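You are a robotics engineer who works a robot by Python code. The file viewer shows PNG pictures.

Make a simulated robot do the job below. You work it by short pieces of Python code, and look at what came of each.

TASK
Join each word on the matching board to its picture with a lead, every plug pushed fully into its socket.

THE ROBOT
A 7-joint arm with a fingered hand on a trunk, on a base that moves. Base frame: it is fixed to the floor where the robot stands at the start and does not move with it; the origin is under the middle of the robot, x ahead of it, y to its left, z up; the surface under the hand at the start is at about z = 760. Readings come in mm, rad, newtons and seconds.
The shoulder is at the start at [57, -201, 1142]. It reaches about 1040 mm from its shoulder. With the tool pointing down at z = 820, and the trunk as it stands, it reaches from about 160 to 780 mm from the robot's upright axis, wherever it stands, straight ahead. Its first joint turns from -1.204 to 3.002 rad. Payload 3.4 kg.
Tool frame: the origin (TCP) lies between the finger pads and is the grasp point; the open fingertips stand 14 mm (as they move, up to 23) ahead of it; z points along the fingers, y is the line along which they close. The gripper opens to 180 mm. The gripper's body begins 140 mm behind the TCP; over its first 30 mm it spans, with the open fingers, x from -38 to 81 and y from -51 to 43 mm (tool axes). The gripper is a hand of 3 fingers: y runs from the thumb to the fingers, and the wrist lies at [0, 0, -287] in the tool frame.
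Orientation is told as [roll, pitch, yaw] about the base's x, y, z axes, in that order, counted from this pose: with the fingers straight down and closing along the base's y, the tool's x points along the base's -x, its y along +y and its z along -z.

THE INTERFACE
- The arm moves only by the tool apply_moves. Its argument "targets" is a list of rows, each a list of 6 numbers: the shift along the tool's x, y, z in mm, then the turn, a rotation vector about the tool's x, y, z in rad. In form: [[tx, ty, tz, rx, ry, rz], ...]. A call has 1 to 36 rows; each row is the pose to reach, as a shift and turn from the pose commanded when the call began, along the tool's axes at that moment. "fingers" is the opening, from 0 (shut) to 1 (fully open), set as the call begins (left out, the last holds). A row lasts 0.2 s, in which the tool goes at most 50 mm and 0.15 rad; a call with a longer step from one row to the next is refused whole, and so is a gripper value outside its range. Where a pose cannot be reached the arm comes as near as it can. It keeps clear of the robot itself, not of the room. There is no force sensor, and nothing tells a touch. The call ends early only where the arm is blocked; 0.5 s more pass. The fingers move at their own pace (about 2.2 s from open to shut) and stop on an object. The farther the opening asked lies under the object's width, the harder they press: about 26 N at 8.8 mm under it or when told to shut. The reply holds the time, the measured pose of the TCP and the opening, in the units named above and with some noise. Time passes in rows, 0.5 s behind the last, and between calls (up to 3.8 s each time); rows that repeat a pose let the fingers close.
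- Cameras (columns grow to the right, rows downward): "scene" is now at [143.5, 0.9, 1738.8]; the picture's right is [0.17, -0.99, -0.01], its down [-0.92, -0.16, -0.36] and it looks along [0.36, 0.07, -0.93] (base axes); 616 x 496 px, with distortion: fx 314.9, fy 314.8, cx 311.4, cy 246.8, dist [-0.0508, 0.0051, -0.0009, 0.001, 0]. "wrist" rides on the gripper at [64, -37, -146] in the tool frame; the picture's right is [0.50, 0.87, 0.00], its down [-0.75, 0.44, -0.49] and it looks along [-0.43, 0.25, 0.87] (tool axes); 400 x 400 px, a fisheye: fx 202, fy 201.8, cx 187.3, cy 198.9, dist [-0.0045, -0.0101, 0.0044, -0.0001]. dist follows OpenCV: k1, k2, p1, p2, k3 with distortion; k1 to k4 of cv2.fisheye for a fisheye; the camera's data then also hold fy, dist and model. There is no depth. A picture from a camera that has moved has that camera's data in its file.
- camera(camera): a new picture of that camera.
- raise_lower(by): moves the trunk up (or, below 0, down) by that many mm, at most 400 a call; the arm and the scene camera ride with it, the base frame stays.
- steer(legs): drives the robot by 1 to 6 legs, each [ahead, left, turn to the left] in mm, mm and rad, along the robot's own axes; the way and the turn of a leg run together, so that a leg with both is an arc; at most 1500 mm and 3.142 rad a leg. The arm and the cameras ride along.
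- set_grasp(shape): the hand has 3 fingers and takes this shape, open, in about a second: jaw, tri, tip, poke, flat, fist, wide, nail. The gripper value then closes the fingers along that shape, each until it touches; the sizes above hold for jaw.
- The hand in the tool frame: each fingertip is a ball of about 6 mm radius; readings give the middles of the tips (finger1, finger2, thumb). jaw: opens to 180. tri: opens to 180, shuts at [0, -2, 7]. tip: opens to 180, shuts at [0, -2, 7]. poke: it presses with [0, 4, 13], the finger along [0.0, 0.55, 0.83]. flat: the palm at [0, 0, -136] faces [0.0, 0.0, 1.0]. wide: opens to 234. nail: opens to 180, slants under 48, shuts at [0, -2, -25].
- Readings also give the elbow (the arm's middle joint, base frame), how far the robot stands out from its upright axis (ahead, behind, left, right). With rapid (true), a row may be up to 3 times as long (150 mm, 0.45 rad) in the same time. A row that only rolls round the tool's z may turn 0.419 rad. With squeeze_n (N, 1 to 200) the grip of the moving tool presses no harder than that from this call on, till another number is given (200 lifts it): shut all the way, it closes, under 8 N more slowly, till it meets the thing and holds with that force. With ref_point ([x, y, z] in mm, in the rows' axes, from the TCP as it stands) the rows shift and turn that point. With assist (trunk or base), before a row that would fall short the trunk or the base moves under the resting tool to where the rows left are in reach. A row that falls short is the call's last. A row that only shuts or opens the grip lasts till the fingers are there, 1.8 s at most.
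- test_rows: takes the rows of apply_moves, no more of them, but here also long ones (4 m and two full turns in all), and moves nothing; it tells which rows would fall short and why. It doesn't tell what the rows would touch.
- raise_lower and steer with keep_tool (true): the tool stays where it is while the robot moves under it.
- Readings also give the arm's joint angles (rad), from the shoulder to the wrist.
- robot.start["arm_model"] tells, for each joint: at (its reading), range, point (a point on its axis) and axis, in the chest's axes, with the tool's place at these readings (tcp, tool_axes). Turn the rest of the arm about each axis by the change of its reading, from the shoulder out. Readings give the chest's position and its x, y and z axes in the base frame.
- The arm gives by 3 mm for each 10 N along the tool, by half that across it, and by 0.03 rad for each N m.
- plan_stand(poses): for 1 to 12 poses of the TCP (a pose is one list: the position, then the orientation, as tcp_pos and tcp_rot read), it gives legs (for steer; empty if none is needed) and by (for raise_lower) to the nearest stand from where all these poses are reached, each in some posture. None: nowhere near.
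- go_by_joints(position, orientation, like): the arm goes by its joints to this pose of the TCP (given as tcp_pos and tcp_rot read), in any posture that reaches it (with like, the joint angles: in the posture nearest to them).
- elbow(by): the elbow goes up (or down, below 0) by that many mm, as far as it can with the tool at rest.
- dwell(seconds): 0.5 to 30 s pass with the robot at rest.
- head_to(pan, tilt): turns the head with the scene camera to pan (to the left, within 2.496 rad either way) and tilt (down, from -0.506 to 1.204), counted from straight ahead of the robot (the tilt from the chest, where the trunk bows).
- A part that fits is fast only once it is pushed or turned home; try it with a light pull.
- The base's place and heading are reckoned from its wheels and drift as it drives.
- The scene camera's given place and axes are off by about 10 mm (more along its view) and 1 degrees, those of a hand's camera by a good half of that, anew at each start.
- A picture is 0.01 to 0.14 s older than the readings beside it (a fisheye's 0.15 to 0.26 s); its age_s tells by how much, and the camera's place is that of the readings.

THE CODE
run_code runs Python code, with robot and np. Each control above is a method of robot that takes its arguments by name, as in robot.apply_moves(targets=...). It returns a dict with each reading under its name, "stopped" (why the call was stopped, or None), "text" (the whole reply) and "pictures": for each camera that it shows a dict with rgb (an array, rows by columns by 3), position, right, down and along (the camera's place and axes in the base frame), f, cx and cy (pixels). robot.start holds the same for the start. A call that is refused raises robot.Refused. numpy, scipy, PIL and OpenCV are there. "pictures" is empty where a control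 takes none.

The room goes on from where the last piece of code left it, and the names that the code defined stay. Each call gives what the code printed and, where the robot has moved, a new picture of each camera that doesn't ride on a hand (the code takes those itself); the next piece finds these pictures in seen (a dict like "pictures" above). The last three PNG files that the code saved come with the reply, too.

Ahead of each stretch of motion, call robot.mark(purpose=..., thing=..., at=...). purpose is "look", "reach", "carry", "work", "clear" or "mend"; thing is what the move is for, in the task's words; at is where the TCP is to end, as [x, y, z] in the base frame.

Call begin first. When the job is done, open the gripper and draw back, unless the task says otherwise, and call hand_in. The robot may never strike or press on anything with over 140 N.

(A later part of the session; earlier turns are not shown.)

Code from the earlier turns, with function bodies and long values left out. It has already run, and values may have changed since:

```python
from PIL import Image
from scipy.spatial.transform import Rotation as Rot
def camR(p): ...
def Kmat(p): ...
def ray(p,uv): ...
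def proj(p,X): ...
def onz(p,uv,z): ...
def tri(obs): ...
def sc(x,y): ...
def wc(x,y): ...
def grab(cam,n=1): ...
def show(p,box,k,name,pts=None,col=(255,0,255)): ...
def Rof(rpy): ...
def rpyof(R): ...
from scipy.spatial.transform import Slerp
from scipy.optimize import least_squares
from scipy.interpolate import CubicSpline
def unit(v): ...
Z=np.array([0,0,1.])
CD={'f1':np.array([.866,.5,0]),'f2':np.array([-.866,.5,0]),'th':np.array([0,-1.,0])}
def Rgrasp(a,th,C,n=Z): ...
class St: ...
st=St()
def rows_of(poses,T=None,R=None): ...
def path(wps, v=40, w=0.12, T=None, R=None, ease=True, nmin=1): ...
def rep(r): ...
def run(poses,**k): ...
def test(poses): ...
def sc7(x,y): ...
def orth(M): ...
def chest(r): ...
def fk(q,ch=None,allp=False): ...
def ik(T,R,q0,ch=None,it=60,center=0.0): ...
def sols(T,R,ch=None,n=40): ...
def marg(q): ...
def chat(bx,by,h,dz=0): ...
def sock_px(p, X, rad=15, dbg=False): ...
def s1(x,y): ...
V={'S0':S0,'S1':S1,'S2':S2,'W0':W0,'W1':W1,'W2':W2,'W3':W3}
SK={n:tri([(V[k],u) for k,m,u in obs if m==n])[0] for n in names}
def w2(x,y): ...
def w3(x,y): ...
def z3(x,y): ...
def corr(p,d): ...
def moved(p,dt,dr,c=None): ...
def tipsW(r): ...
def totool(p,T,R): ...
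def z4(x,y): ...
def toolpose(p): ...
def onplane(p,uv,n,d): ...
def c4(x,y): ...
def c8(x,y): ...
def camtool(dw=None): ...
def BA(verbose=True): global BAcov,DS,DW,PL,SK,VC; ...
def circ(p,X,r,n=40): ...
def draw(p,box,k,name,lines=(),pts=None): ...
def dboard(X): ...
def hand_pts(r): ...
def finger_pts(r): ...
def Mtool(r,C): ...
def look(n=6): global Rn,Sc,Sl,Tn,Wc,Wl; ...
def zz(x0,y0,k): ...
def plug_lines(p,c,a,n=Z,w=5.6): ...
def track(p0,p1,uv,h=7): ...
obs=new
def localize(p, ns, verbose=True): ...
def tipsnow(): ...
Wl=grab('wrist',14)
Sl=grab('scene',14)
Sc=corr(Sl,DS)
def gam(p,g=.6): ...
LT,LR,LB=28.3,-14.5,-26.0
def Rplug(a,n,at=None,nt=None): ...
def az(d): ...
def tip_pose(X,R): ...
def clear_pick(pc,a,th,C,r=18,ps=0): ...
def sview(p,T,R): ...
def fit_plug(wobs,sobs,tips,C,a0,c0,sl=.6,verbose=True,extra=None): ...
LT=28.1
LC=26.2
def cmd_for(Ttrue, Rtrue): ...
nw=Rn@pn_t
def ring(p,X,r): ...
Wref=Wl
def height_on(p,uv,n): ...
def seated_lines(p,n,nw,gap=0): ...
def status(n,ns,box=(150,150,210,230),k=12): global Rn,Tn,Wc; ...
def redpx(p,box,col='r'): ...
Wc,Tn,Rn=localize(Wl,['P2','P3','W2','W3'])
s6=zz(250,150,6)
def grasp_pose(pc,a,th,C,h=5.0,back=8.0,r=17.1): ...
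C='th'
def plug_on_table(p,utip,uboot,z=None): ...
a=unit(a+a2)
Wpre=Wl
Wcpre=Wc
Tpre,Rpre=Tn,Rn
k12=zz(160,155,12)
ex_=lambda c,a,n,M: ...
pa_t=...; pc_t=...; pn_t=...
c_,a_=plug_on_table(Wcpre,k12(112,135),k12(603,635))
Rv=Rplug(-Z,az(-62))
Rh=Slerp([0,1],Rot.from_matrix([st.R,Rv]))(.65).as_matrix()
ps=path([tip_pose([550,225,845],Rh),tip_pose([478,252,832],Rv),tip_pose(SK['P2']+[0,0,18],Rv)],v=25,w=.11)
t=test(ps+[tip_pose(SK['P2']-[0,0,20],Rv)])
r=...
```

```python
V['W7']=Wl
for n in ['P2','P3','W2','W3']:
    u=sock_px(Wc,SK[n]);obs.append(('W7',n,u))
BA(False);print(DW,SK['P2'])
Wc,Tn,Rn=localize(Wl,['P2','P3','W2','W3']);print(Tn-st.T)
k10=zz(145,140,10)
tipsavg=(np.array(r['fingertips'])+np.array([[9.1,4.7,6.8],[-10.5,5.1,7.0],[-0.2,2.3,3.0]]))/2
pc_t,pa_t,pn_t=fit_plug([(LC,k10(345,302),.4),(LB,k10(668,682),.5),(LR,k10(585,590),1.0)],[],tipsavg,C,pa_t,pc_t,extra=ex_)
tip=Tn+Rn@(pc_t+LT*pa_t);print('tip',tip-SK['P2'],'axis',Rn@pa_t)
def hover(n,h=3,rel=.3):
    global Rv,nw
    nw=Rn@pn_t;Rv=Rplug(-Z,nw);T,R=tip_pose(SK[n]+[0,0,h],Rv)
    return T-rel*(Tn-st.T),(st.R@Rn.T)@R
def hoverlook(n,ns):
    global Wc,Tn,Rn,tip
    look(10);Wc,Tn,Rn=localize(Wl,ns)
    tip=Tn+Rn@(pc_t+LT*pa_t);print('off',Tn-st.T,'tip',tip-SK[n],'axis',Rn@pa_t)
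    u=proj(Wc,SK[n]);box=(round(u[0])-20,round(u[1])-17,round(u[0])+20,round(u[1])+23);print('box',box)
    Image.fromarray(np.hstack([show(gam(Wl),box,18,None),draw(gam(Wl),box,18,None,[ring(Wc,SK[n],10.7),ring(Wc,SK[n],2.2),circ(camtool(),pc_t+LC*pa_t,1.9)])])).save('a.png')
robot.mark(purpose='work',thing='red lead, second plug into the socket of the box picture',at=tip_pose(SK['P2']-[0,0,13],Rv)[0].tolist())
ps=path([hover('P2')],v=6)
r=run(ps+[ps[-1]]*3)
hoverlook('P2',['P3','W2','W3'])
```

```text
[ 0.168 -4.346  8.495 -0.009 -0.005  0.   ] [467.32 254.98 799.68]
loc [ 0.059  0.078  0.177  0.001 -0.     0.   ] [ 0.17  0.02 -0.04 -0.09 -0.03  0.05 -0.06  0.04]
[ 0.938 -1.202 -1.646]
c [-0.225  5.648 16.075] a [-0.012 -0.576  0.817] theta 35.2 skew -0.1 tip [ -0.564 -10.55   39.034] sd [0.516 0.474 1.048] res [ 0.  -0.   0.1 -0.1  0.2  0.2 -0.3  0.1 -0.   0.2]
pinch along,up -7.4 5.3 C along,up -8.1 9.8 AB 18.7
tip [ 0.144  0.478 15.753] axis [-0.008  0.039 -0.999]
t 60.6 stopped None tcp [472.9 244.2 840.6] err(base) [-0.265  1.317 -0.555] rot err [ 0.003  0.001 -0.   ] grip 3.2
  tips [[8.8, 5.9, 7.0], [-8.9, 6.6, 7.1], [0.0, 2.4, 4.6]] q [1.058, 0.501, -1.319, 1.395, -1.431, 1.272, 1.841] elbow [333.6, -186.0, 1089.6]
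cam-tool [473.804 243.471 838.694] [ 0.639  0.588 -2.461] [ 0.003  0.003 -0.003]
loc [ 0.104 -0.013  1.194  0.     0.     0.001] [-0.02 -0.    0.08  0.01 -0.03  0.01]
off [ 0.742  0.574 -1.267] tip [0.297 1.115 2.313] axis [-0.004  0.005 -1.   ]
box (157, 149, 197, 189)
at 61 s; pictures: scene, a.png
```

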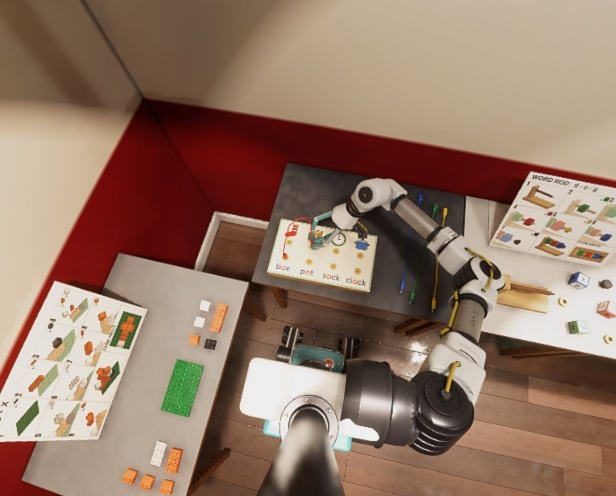

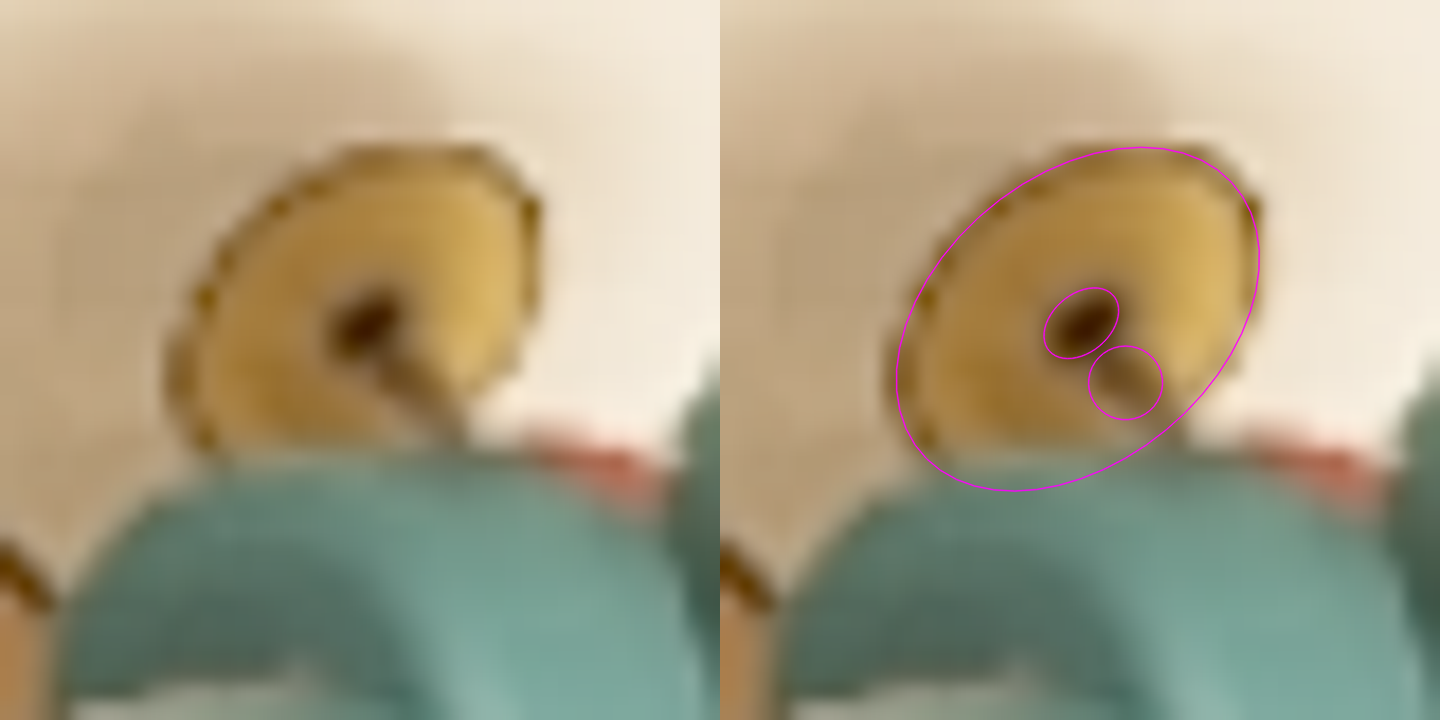

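```python
def enter(n,ns,depth=4.5):
    global Wc,Tn,Rn,tip,Wref
    Wref=Wl;e=tip-SK[n]
    ps=[(st.T-np.r_[e[:2],min(1,max(0,e[2]-1.3))],st.R)]
    ps+=path([(st.T-e-[0,0,depth],st.R)],v=2,T=ps[0][0])
    r=run(ps+[ps[-1]]*2)
    look(8);Wc,Tn,Rn=localize(Wl,ns)
    tip=Tn+Rn@(pc_t+LT*pa_t);print('off',Tn-st.T,'tip (if not slipped)',tip-SK[n],'axis',Rn@pa_t)
    L=plug_lines(camtool(),pc_t,pa_t,pn_t);box=(155,150,220,225)
    Image.fromarray(np.hstack([draw(gam(Wref),box,11,None,L),draw(gam(Wl),box,11,None,L+[ring(Wc,SK[n],10.7)])])).save('a.png')
    return r
r=enter('P2',['P3','W2','W3'])
```

```text
t 62.1 stopped None tcp [473.7 243.2 834.9] err(base) [0.832 1.432 0.557] rot err [ 0.003  0.001 -0.   ] grip 3.8
  tips [[8.8, 5.9, 7.0], [-8.9, 6.6, 7.1], [0.0, 2.4, 4.6]] q [1.049, 0.503, -1.321, 1.391, -1.433, 1.267, 1.833] elbow [333.7, -185.0, 1086.4]
cam-tool [473.179 241.73  834.071] [ 0.311 -0.038 -0.271] [ 0.004  0.002 -0.002]
loc [0.038 0.568 0.44  0.001 0.    0.   ] [ 0.   -0.03  0.07  0.02 -0.05  0.03]
off [0.349 0.53  0.168] tip (if not slipped) [-0.375 -0.011 -3.056] axis [-0.004  0.006 -1.   ]
at 62 s; pictures: scene, a.png
```

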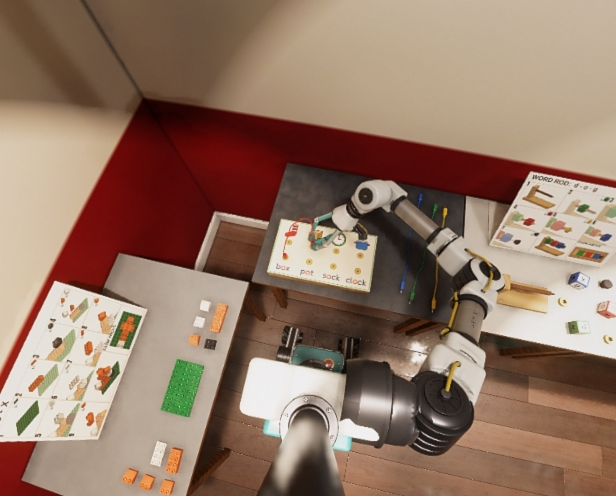

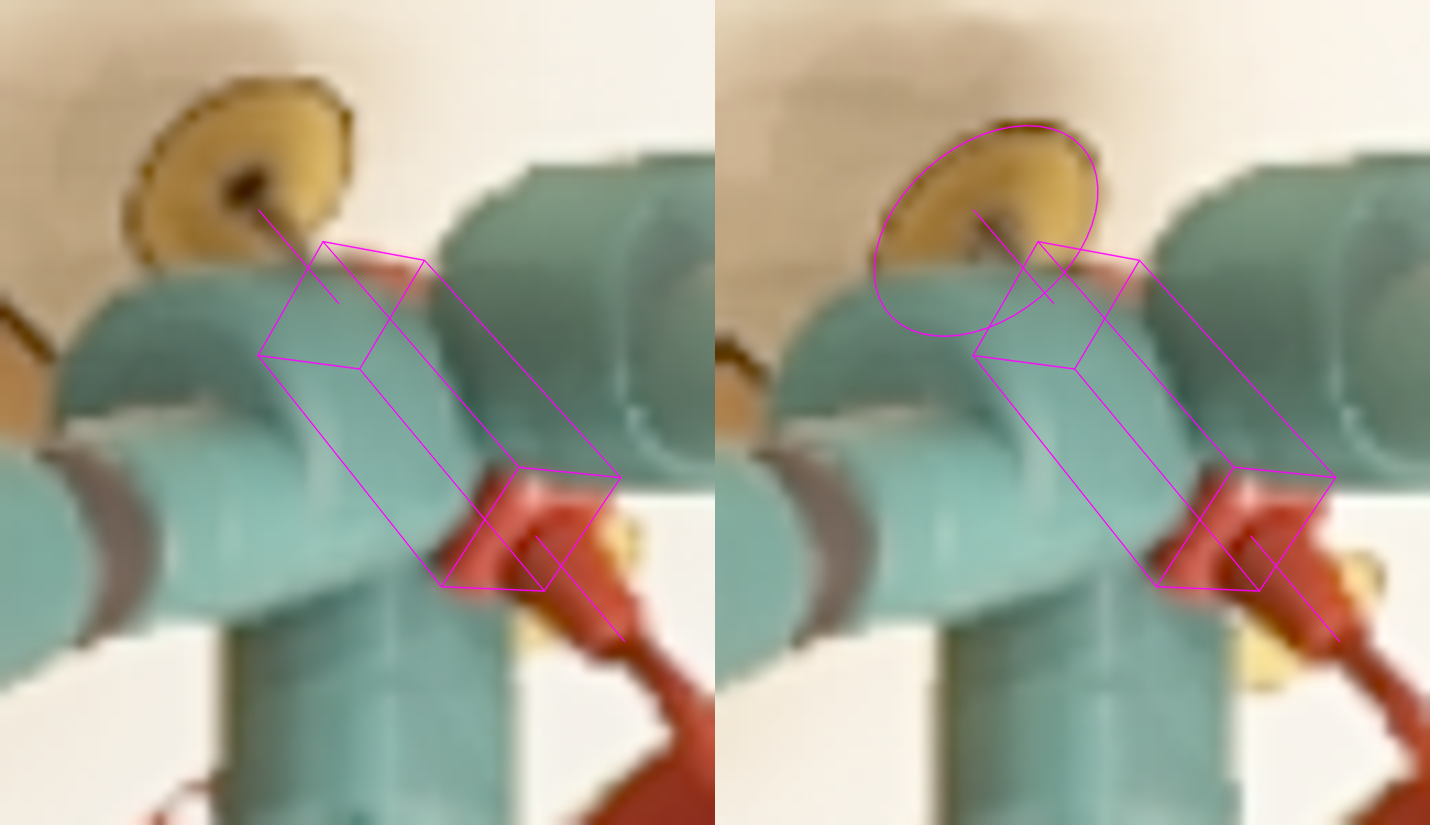

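```python
def press(n,ns,total=22.0):
    global Wc,Tn,Rn,tip
    e=tip-SK[n];nh=unit(np.r_[nw[:2],0]);T0=st.T-np.r_[e[:2]*.6,0];d=total+e[2]
    ps=path([(T0-[0,0,max(1,7+e[2])],st.R),(T0-[0,0,d]-1.3*nh,st.R)],v=2.5)
    r=run(ps+[ps[-1]]*3)
    seatview(n,ns);return r
def seatview(n,ns,box=(155,150,220,230)):
    global Wc,Tn,Rn,tip
    look(8);Wc,Tn,Rn=localize(Wl,ns)
    tip=Tn+Rn@(pc_t+LT*pa_t);print('off',Tn-st.T,'tip (if not slipped)',tip-SK[n],'axis',Rn@pa_t)
    Image.fromarray(np.hstack([draw(gam(Wl),box,11,None),draw(gam(Wl),box,11,None,seated_lines(Wc,n,Rn@pn_t,-.6)+[ring(Wc,SK[n],10.7)])])).save('a.png')
r=press('P2',['P3','W2','W3'])
```

```text
t 64.6 stopped None tcp [473.1 242.1 822. ] err(base) [ 0.622 -0.82   6.601] rot err [ 0.013  0.002 -0.001] grip 4.4
  tips [[8.8, 5.9, 7.0], [-8.8, 6.9, 6.8], [0.2, 2.8, 3.9]] q [1.03, 0.494, -1.323, 1.363, -1.435, 1.251, 1.805] elbow [328.9, -185.6, 1081.4]
cam-tool [472.794 242.48  819.895] [ 0.317 -0.44   4.497] [ 0.012  0.002 -0.004]
loc [0.593 0.176 1.75  0.001 0.    0.001] [-0.01 -0.    0.11  0.02 -0.05  0.01]
off [ 0.909 -0.264  6.247] tip (if not slipped) [ -0.169   0.651 -15.825] axis [-0.003  0.013 -1.   ]
at 65 s; pictures: scene, a.png
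```

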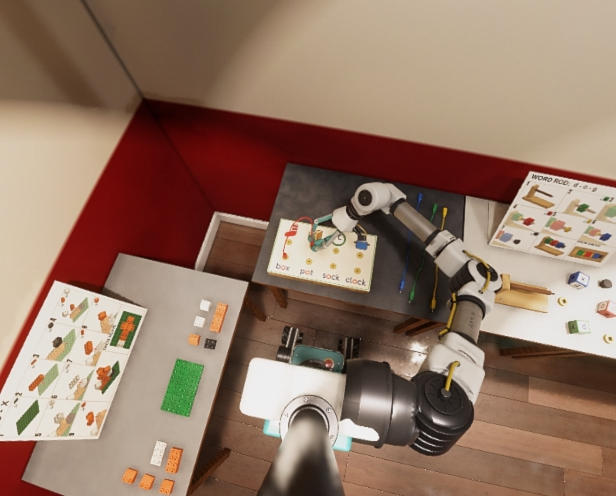

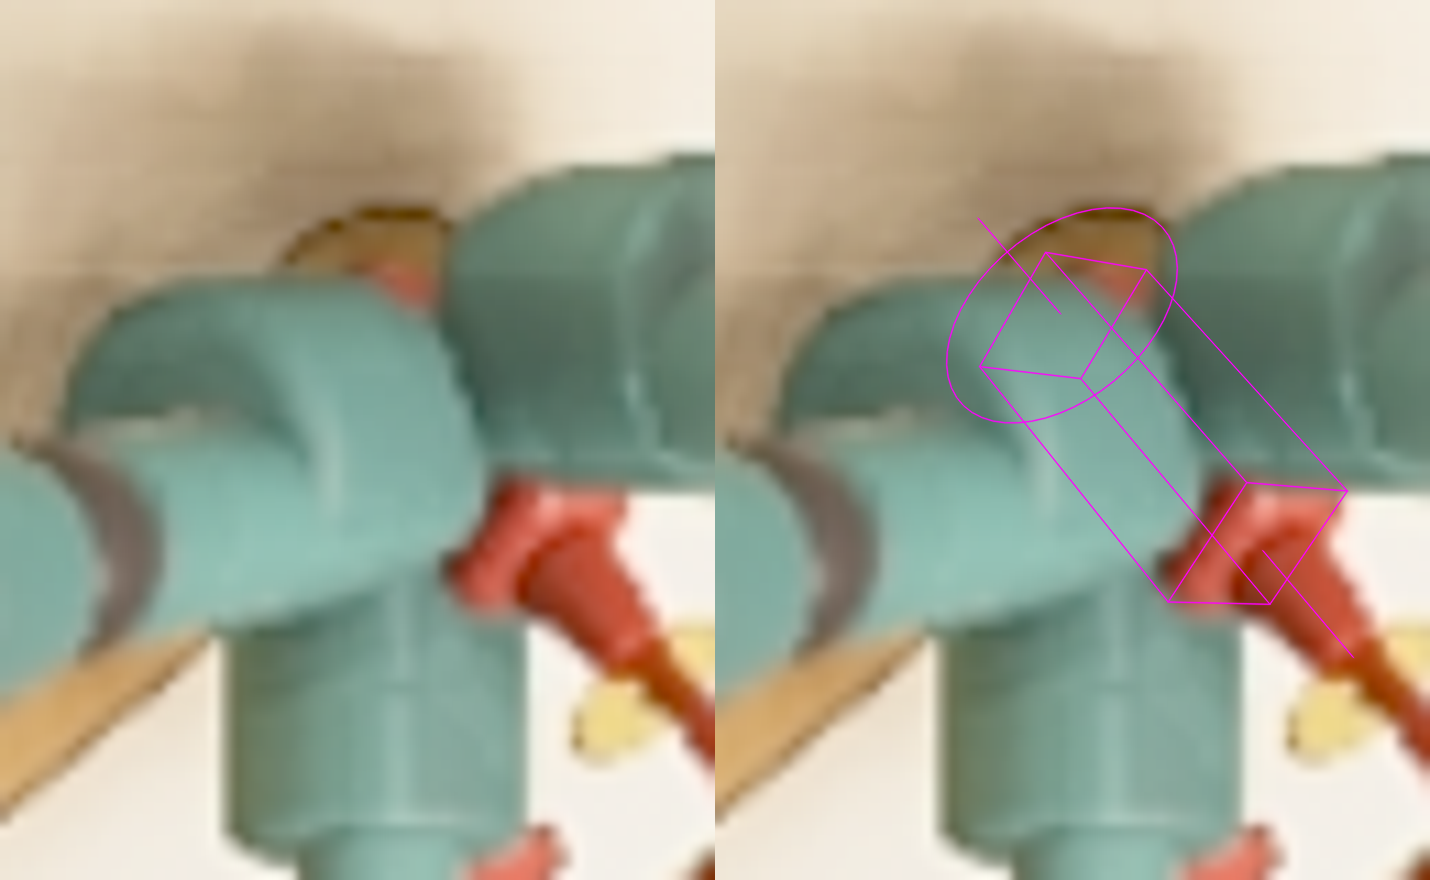

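```python
print(height_on(Wc,zz(155,150,11)(640,660),'P2'))
def release(thing,back=60,up=25,extra=np.zeros(3)):
    off=Tn-st.T
    r=run(path([(st.T+np.r_[off[:2]*.6,off[2]+.3],st.R)],v=4))
    Te=st.T-st.R[:,2]*back+[0,0,up]+extra
    robot.mark(purpose='clear',thing=thing,at=Te.tolist())
    ps=[(st.T,st.R)]*2+path([(st.T-st.R[:,2]*25,st.R),(Te,st.R)],v=20)
    return run(ps+[ps[-1]]*3,fingers=34/180)
def seatcheck(n,ns,nw_=None):
    global Wc,Tn,Rn
    look(8);Wc,Tn,Rn=localize(Wl,ns)
    u=proj(Wc,SK[n]+[0,0,18]);box=(int(u[0])-25,int(u[1])-30,int(u[0])+25,int(u[1])+30);print('box',box)
    Image.fromarray(np.hstack([draw(gam(Wl),box,14,None),draw(gam(Wl),box,14,None,seated_lines(Wc,n,nw if nw_ is None else nw_,-.6))])).save('a.png')
    show(Wl,(0,0,400,400),3,'b.png');show(Sl,(250,150,460,330),6,'c.png')
r=release('red lead, second plug')
seatcheck('P2',['P3','W2','W3'])
```

```text
(np.float64(40.18), 0.01)
t 65.4 stopped None tcp [473.  242.4 824.4] err(base) [-0.023 -0.362  2.454] rot err [ 0.006  0.001 -0.001] grip 4.1
  tips [[8.8, 5.9, 7.0], [-8.9, 6.0, 7.3], [0.4, 2.2, 5.0]] q [1.035, 0.492, -1.325, 1.368, -1.438, 1.255, 1.813] elbow [331.7, -181.9, 1083.1]
t 68.8 stopped None tcp [488.5 210.6 896.9] err(base) [-0.672 -1.489  0.981] rot err [ 0.002  0.002 -0.002] grip 36.1
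  tips [[20.3, 11.6, 5.8], [-21.2, 11.6, 7.5], [0.4, -23.8, 7.0]] q [1.126, 0.564, -1.278, 1.435, -1.372, 1.36, 1.852] elbow [335.6, -209.3, 1120.3]
cam-tool [488.096 211.223 895.973] [-1.076 -0.866  0.053] [ 0.004  0.003 -0.004]
loc [-0.271 -0.272 -0.121 -0.    -0.     0.001] [-0.    0.04  0.05 -0.07 -0.03  0.  ]
box (157, 125, 207, 185)
at 69 s; pictures: scene, a.png, b.png, c.png
```

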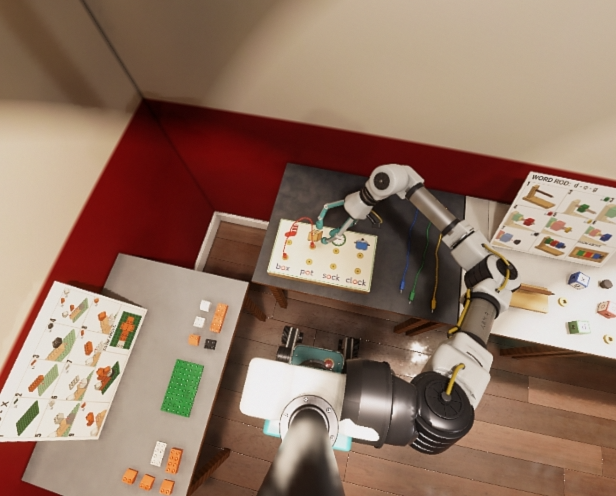

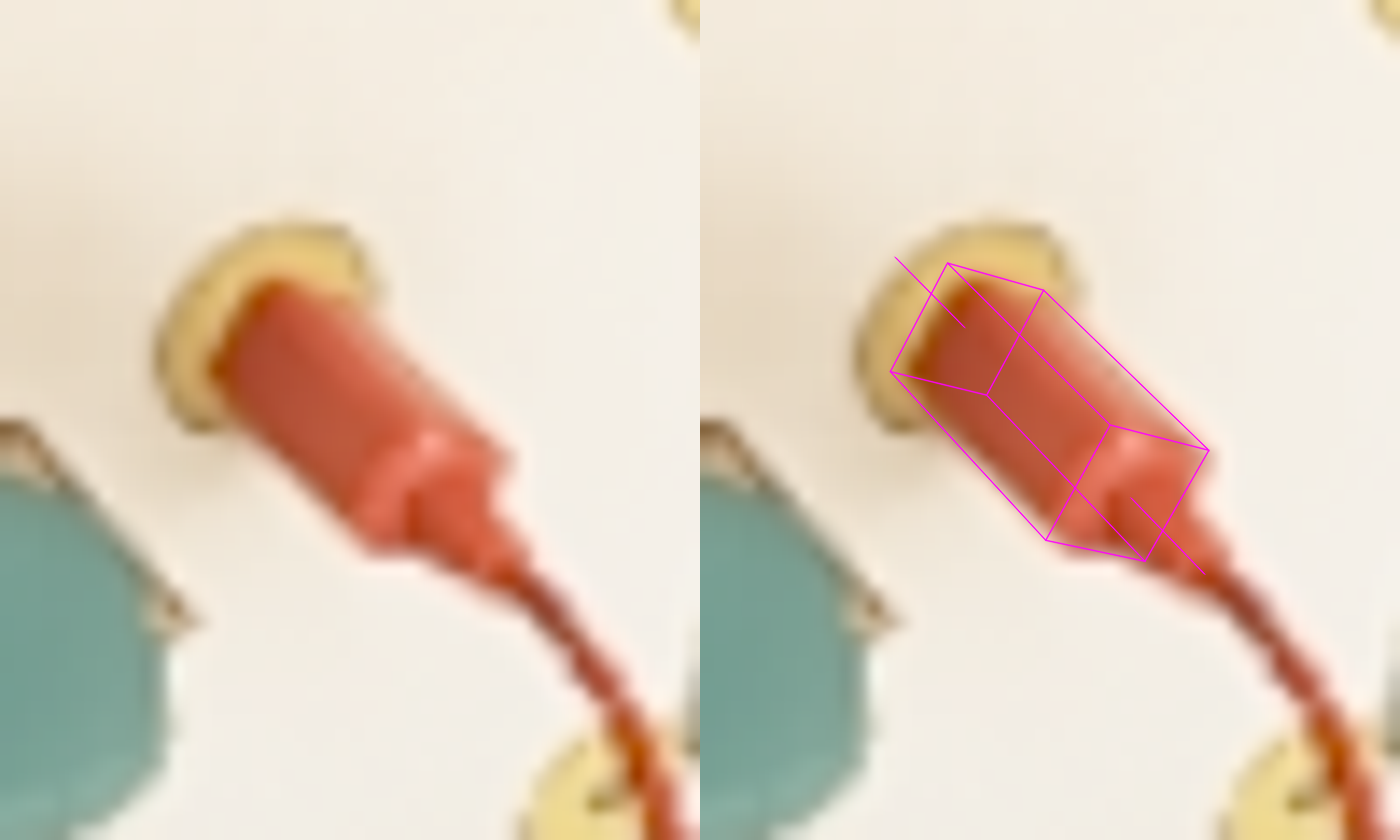

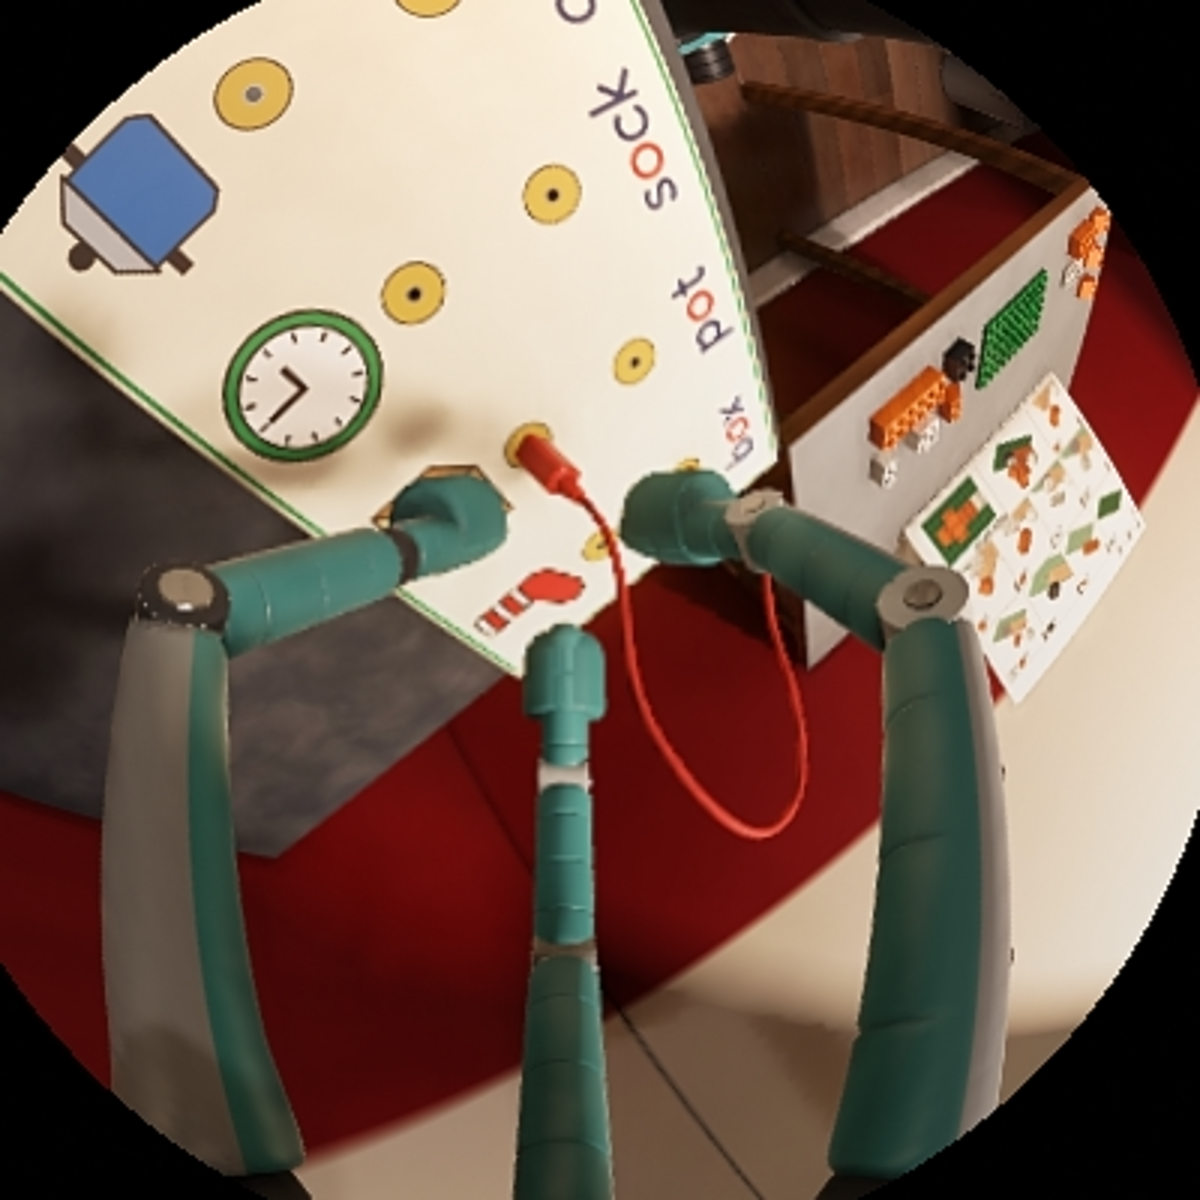

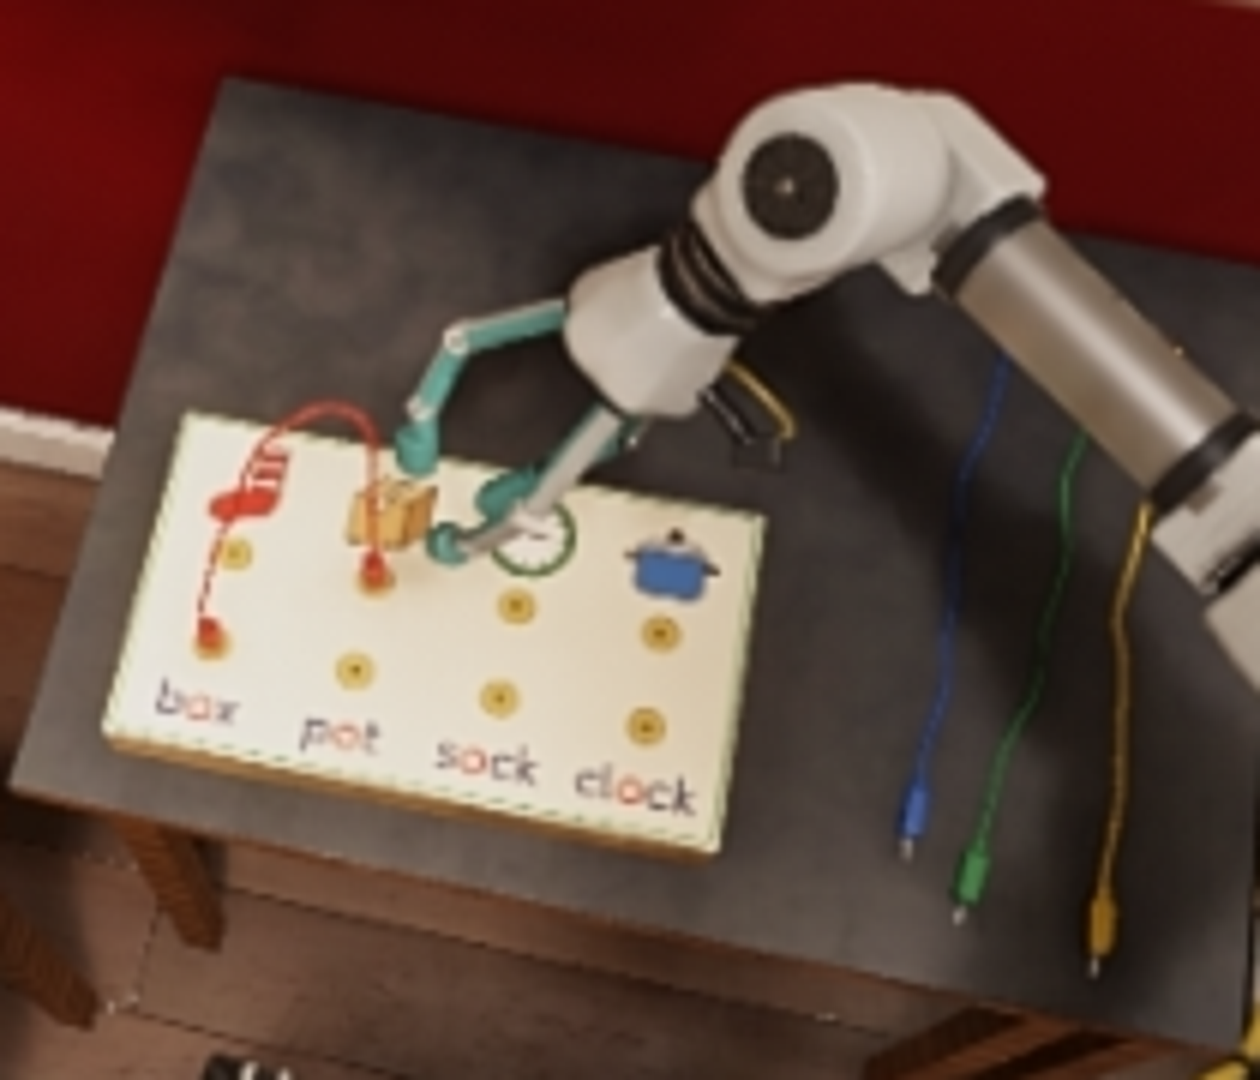

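```python
def dens(P,n=200):
    P=np.array(P,float);d=np.r_[0,np.cumsum(np.linalg.norm(np.diff(P,axis=0),axis=1))];return CubicSpline(d,P)(np.linspace(0,d[-1],n))
def fit_cable(views,e0,e1,init,L=318,N=22,verbose=True):
    # views: (camera, pixel points on the cable, sigma); ends fixed at e0,e1 (pos,dir)
    X0=dens(init,N);ds=L/(N-1)
    from scipy.spatial import cKDTree
    def full(x): return np.vstack([e0[0],x.reshape(-1,3),e1[0]])
    def f(x):
        X=full(x);D=np.diff(X,axis=0);l=np.linalg.norm(D,axis=1);t=D/l[:,None]
        e=[(l-ds)/.6,(np.diff(np.vstack([e0[1],t,-np.array(e1[1])]),axis=0)/.25).ravel()]
        Y=CubicSpline(np.arange(N),X)(np.linspace(0,N-1,240))
        for p,U,g in views:
            uv=proj(p,Y);U=np.array(U);i=cKDTree(uv).query(U)[1].clip(1,len(Y)-2);tt=uv[i+1]-uv[i-1];tt/=np.linalg.norm(tt,axis=1)[:,None]+1e-9
            dd=U-uv[i];e.append((dd[:,0]*tt[:,1]-dd[:,1]*tt[:,0])/g)
        return np.concatenate(e)
    o=least_squares(f,X0[1:-1].ravel(),max_nfev=60);X=full(o.x)
    if verbose: print('rms',np.sqrt(np.mean(o.fun**2)).round(2));print(X.round())
    return X
def top(n): return (SK[n]+[0,0,40],Z)
sp=dens([s6(*u) for u in[(203,605),(210,565),(222,525),(245,475),(272,432),(305,410),(335,405),(362,422),(372,460),(372,520)]],30)
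wp=dens([w3(*u) for u in[(590,505),(612,545),(625,610),(636,690),(670,765),(720,818),(765,833),(800,790),(801,730),(782,650),(768,585)]],30)
CAB={}
CAB['r']=fit_cable([(Sc,sp,.5),(Wc,wp,.8)],top('W1'),top('P2'),[top('W1')[0],[425,350,900],[480,330,950],[485,280,920],top('P2')[0]])
```

```text
rms 0.39
[[411. 342. 840.]
 [414. 342. 855.]
 [419. 341. 869.]
 [426. 339. 882.]
 [434. 337. 895.]
 [441. 333. 908.]
 [448. 329. 921.]
 [455. 324. 934.]
 [462. 319. 947.]
 [470. 314. 958.]
 [480. 305. 965.]
 [490. 294. 968.]
 [498. 282. 963.]
 [501. 272. 952.]
 [502. 266. 938.]
 [499. 262. 923.]
 [494. 260. 909.]
 [487. 259. 896.]
 [479. 258. 883.]
 [472. 257. 869.]
 [467. 256. 855.]
 [467. 255. 840.]]
at 69 s; pictures: none, as the robot has not moved
```

```python
def hand_all(r=11):
    P=[];Rr=[]
    for k,(p,rad) in hand_pts(r).items(): P.append(p);Rr.append(rad)
    P.append(np.array([[0,0,-165],[0,0,-190],[0,0,-230],[0,0,-287],[66,-38,-155],[50,-29,-170.]]));Rr.append([40,40,35,45,20,12])
    return np.vstack(P),np.concatenate(Rr)
PLUG={}
def clear(T,R,r=11,cabs=None,plugged=()):
    P,rad=hand_all(r);P=T+P@R.T;o={}
    for k,X in (CAB if cabs is None else cabs).items():
        Y=dens(X,80);o[k]=round(float((np.linalg.norm(P[:,None]-Y[None],axis=2).min(1)-rad-2).min()))
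    for n in plugged:
        Y=SK[n]+np.outer(np.linspace(0,38,10),Z);o[n]=round(float((np.linalg.norm(P[:,None]-Y[None],axis=2).min(1)-rad-8).min()))
    return o
ch=chest(st.last);q0=st.last['joint angles']
for d in(-20,0,15,30,45):
    R=Rplug(-Z,az(d));T,_=tip_pose(SK['P1']-[0,0,14],R)
    q,e=ik(T,R,q0,ch,it=80,center=.3);q2,e2=ik(T,R,q0,chat(5,173,0,0),it=80,center=.3)
    print(d,clear(T,R,plugged=['W1','P2']),clear(T+[0,0,30],R),q,round(e,3),'| low trunk',q2,round(e2,3))
    print('   ',robot.test_rows(targets=rows_of([(T+[0,0,35],R),(T,R)]))['text'].split('\n')[0])
```

```text
-20 {'r': 14, 'W1': 41, 'P2': 38} {'r': 3} [ 1.27  -0.069 -1.667  0.607 -1.172  1.587  1.01 ] 0.0 | low trunk [ 1.58   0.071 -1.727  0.999 -0.99   1.561  1.256] 0.0
    every row is in reach
0 {'r': 23, 'W1': 47, 'P2': 42} {'r': 17} [ 1.263 -0.401 -1.637  0.035 -1.393  1.83   0.416] 0.072 | low trunk [ 1.614 -0.128 -1.823  0.736 -0.979  1.755  0.883] 0.0
    would fall short: row 2 (row 2: joint 2, 4 at its end (1 is at the shoulder); short by 12.0 mm and 0.0 rad; another posture of the arm reaches the last pose; with assist the robot looks for a place from which the rows are in reach)
15 {'r': 36, 'W1': 43, 'P2': 48} {'r': 28} [ 1.362 -0.401 -1.354  0.035 -1.857  1.789 -0.069] 0.445 | low trunk [ 1.616 -0.277 -1.868  0.543 -1.043  1.886  0.6  ] 0.0
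    would fall short: row 1, 2 (row 1: joint 2, 4 at its end (1 is at the shoulder); short by 16.0 mm and 0.157 rad; the last pose is in reach with the trunk moved by -50.0 mm; with assist the robot looks for a place from which the rows are in reach)
30 {'r': 46, 'W1': 39, 'P2': 56} {'r': 38} [ 1.129 -0.373 -0.56   0.335 -2.77   2.007  0.142] 0.351 | low trunk [ 1.606 -0.401 -1.875  0.385 -1.178  1.986  0.319] 0.019
    would fall short: row 1, 2 (row 1: joint 2 at its end (1 is at the shoulder); short by 27.0 mm and 0.314 rad; the last pose is in reach with the trunk moved by -100.0 mm; with assist the robot looks for a place from which the rows are in reach)
45 {'r': 41, 'W1': 34, 'P2': 61} {'r': 34} [ 1.258 -0.401 -0.657  0.035 -2.788  1.895 -0.127] 0.296 | low trunk [ 1.613 -0.401 -1.875  0.359 -1.306  2.007  0.092] 0.184
    would fall short: row 1, 2 (row 1: joint 2 at its end (1 is at the shoulder); short by 38.0 mm and 0.489 rad; the last pose is in reach with the trunk moved by -250.0 mm; with assist the robot looks for a place from which the rows are in reach)
at 69 s; pictures: scene
```

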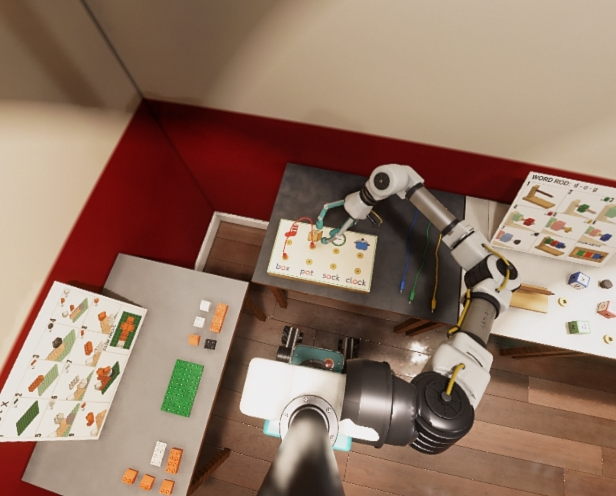

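```python
zp=PL['rn'][2];zt=zp-6
pc=PL['bn']+[-1,-.5,0];a=unit(PL['bt']-PL['bn']);C='f1'
Tg,Rg=grasp_pose(pc,a,47,C)
Rmid=Slerp([0,1],Rot.from_matrix([st.R,Rg]))([.7]).as_matrix()
ps=path([([425,-10,875],Rmid[0]),(Tg+[0,0,26]-5*a,Rg)],v=40)
t=test(ps+[(Tg,Rg)])
robot.mark(purpose='reach',thing='blue lead, near plug',at=Tg.tolist())
r=run(ps+[ps[-1]]*4,fingers=22/180)
look(8)
draw(gam(Wl),(135,140,215,220),12,'a.png',plug_lines(Wc,pc,a));show(Wl,(0,0,400,400),2,'b.png')
```

```text
every row is in reach
fingertips at the last pose, as now bent (base frame): [[375.0, -77.0, 788.0], [403.0, -60.0, 764.0], [399.0, -101.0, 764.0]]
t 71.7 stopped None tcp [402.9 -78.1 802.6] err(base) [ 1.231  2.263 -1.169] rot err [ 0.002  0.003 -0.002] grip 22.2
  tips [[14.7, 8.5, 7.0], [-14.8, 9.3, 6.2], [-0.2, -17.4, 7.0]] q [1.121, 0.74, -1.492, 1.147, -1.429, 1.862, 1.567] elbow [303.1, -265.8, 1127.9]
cam-tool [402.809 -80.008 800.906] [ 1.14   0.355 -2.863] [ 0.001  0.004 -0.002]
at 72 s; pictures: scene, a.png, b.png
```

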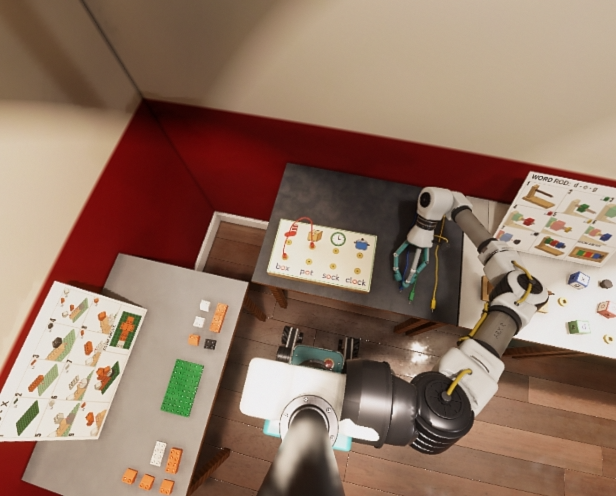

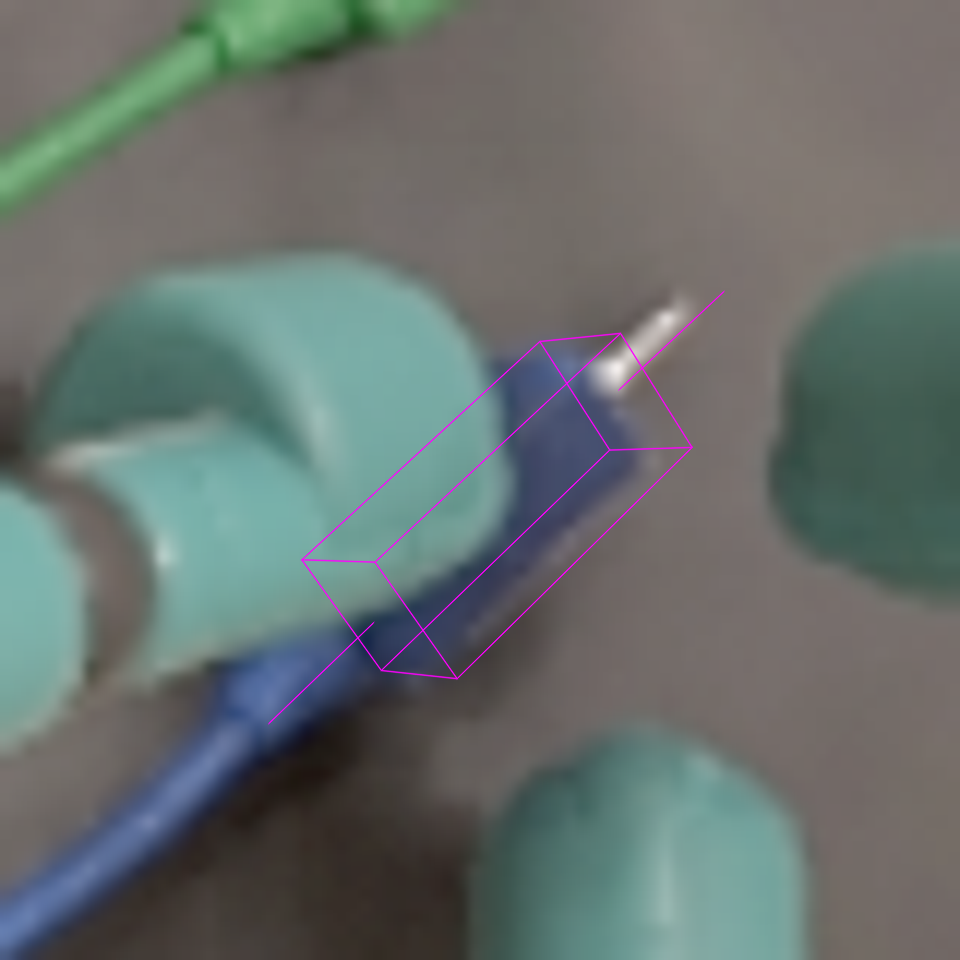

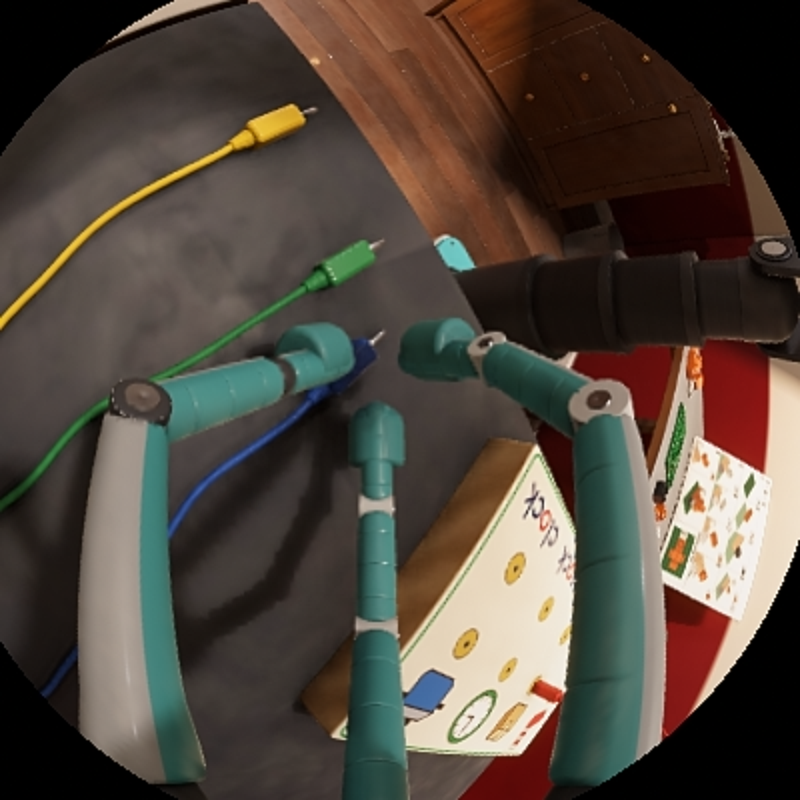

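```python
Wc,Tn,Rn=localize(Wl,['P3','P4','W3','W4']);print(Tn-st.T)
g12=zz(135,140,12)
pc,a=plug_on_table(Wc,g12(692,298),g12(240,725))
print(onz(Wc,[wc(384,241),wc(317,110)],zp),PL['gt'],PL['yt'])
draw(gam(Wl),(135,140,215,220),12,'a.png',plug_lines(Wc,pc,a))
Tg,Rg=grasp_pose(pc,a,47,C,h=5.5);print(Tg)
ps=path([(Tg+[0,0,13],Rg),(Tg,Rg)],v=6)
r=run(ps+[ps[-1]]*2)
look(4);Wc,Tn,Rn=localize(Wl,['P3','P4','W3','W4']);print(Tn-st.T);print(Tn+np.array(r['fingertips'])@Rn.T)
draw(gam(Wl),(145,150,225,230),12,'b.png',plug_lines(Wc,pc,a)+[circ(camtool(),np.array(X),5.5) for X in r['fingertips']])
```

```text
loc [-1.224  0.56   1.223  0.     0.     0.001] [-0.05 -0.02 -0.   -0.02  0.02 -0.01  0.08  0.03]
[-0.085  0.915 -1.64 ]
plug [389.629 -79.681 767.672] az 174.3 len 53.4
[[ 330.118 -110.019  767.672]
 [ 313.252 -187.065  767.672]] [ 328.82  -109.062  767.672] [ 311.946 -187.817  767.672]
[397.418 -80.459 778.269]
t 73.5 stopped None tcp [399.2 -80.8 778.8] err(base) [ 1.782 -0.341  0.531] rot err [ 0.001  0.002 -0.002] grip 22.0
  tips [[14.7, 8.5, 7.0], [-14.8, 9.3, 6.2], [-0.2, -17.4, 7.0]] q [1.091, 0.728, -1.503, 1.117, -1.445, 1.829, 1.545] elbow [299.6, -262.9, 1120.0]
cam-tool [395.792 -81.422 778.303] [-1.626 -0.963  0.034] [-0.001  0.003 -0.004]
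loc [ 0.099  1.469  0.06  -0.001 -0.    -0.002] [ 0.23 -0.14 -0.01 -0.03 -0.88  0.77  0.1  -0.07]
[-1.526  0.507  0.094]
[[378.81  -78.121 784.861]
 [399.233 -64.781 768.232]
 [395.995 -95.033 767.211]]
at 74 s; pictures: scene, a.png, b.png
```

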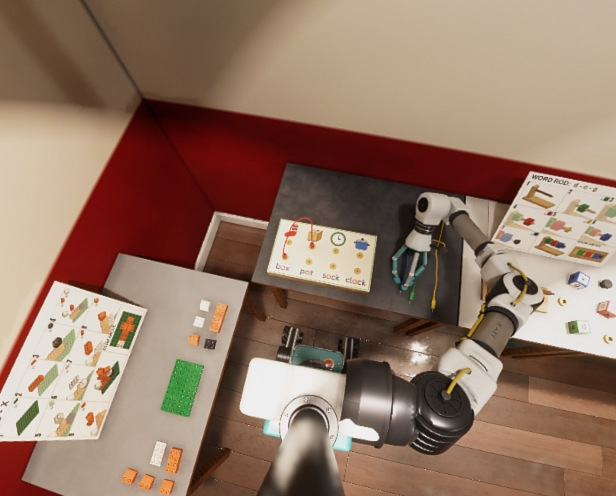

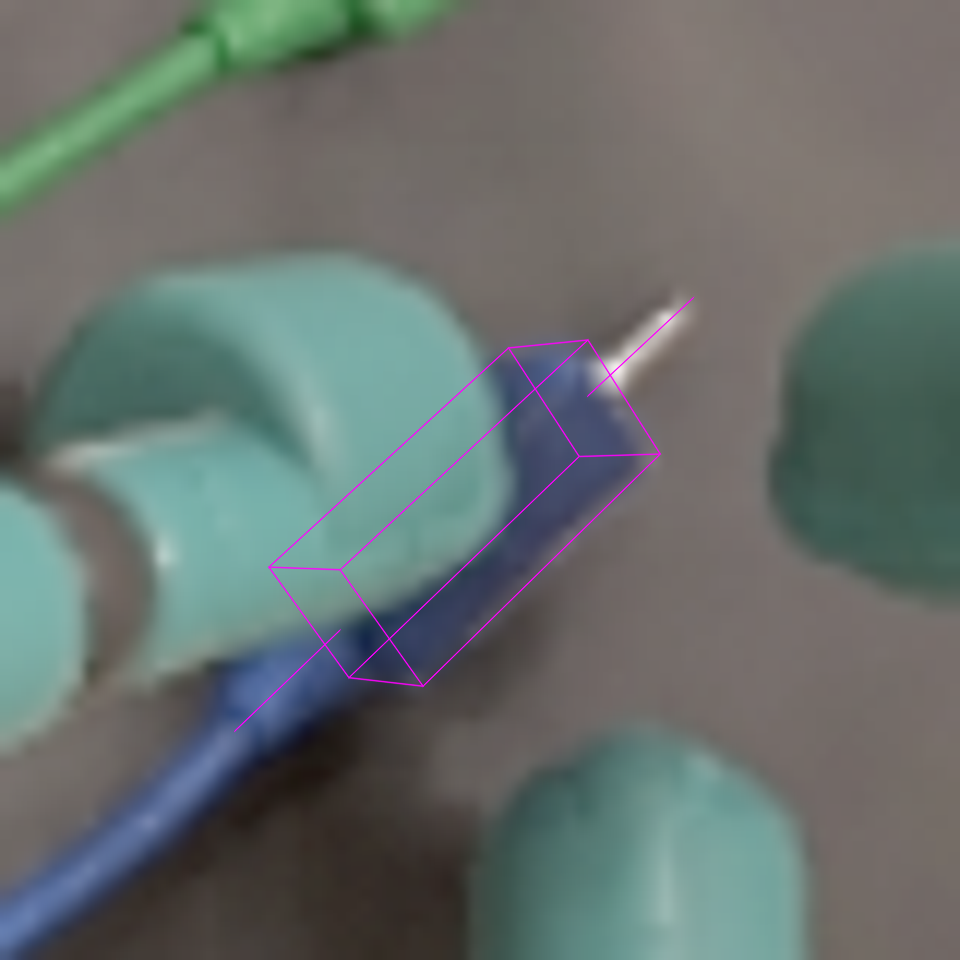

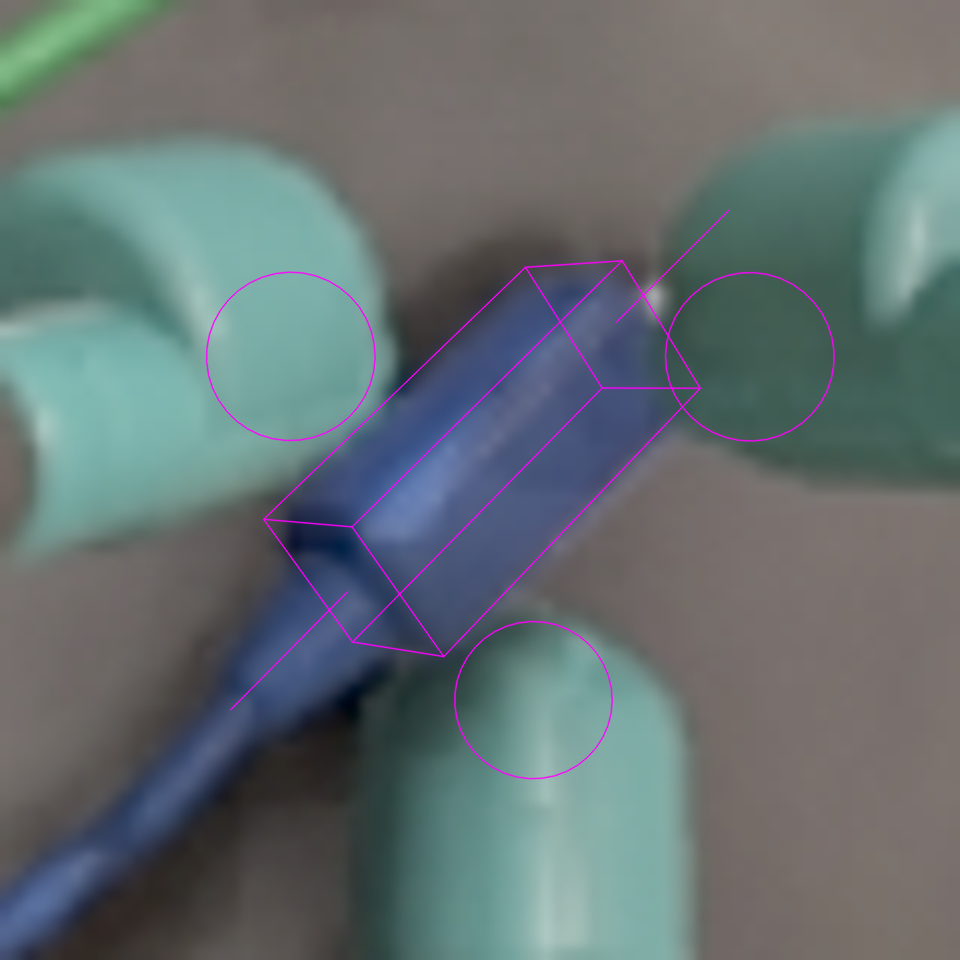

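```python
print([clear_pick(np.array(p_,float),az(d),47,'th') for p_,d in[([632,-17],-40),([615,-5],-40),([645,0],-35)]])
def nominal(C,th=36):
    c=unit(CD[C]);t=np.radians(th);a=np.sin(t)*c+np.cos(t)*Z;n=np.cos(t)*c-np.sin(t)*Z
    return -5.6*c+[0,0,15.7],a,n
def ABdist(r,C):
    t=np.array(r['fingertips']);i=['f1','f2','th'].index(C);A,B=[t[j] for j in range(3) if j!=i];return np.linalg.norm(A-B)
def shut_lift(thing,at,up=50,back=5):
    r=run([(st.T+[0,0,-.7],st.R)]*2,fingers=0)
    robot.mark(purpose='carry',thing=thing,at=list(map(float,at)))
    ps=path([(st.T+[0,0,up]-back*a,st.R)],v=11)
    r=run(ps);print('AB',ABdist(r,C));look(4)
    show(gam(Wl),(150,150,225,230),10,'b.png');return r
r=shut_lift('blue lead, first plug to the word sock',SK['W3']+[-14,0,36])
pc_t,pa_t,pn_t=nominal(C)
```

```text
[28.5, 19.1, 21.4]
t 74.9 stopped None tcp [399.1 -80.7 778.4] err(base) [ 1.682 -0.241  0.831] rot err [ 0.001  0.005 -0.005] grip 11.9
  tips [[6.4, 3.3, 6.5], [-11.3, 7.1, 6.8], [0.0, -10.9, 7.4]] q [1.091, 0.726, -1.503, 1.114, -1.443, 1.831, 1.541] elbow [297.3, -259.5, 1118.0]
t 76.7 stopped None tcp [402.2 -79.3 827.4] err(base) [-0.193  1.656 -0.169] rot err [-0.001  0.001 -0.002] grip 0.0
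  tips [[-0.5, -1.1, 4.8], [-4.3, 4.8, 7.8], [-0.4, -5.4, 5.8]] q [1.192, 0.764, -1.56, 1.194, -1.367, 1.862, 1.593] elbow [299.8, -269.1, 1146.9]
AB 11.101801655587257
cam-tool [402.784 -79.787 826.888] [ 0.391  1.169 -0.681] [ 0.002  0.002 -0.003]
at 77 s; pictures: scene, b.png
```

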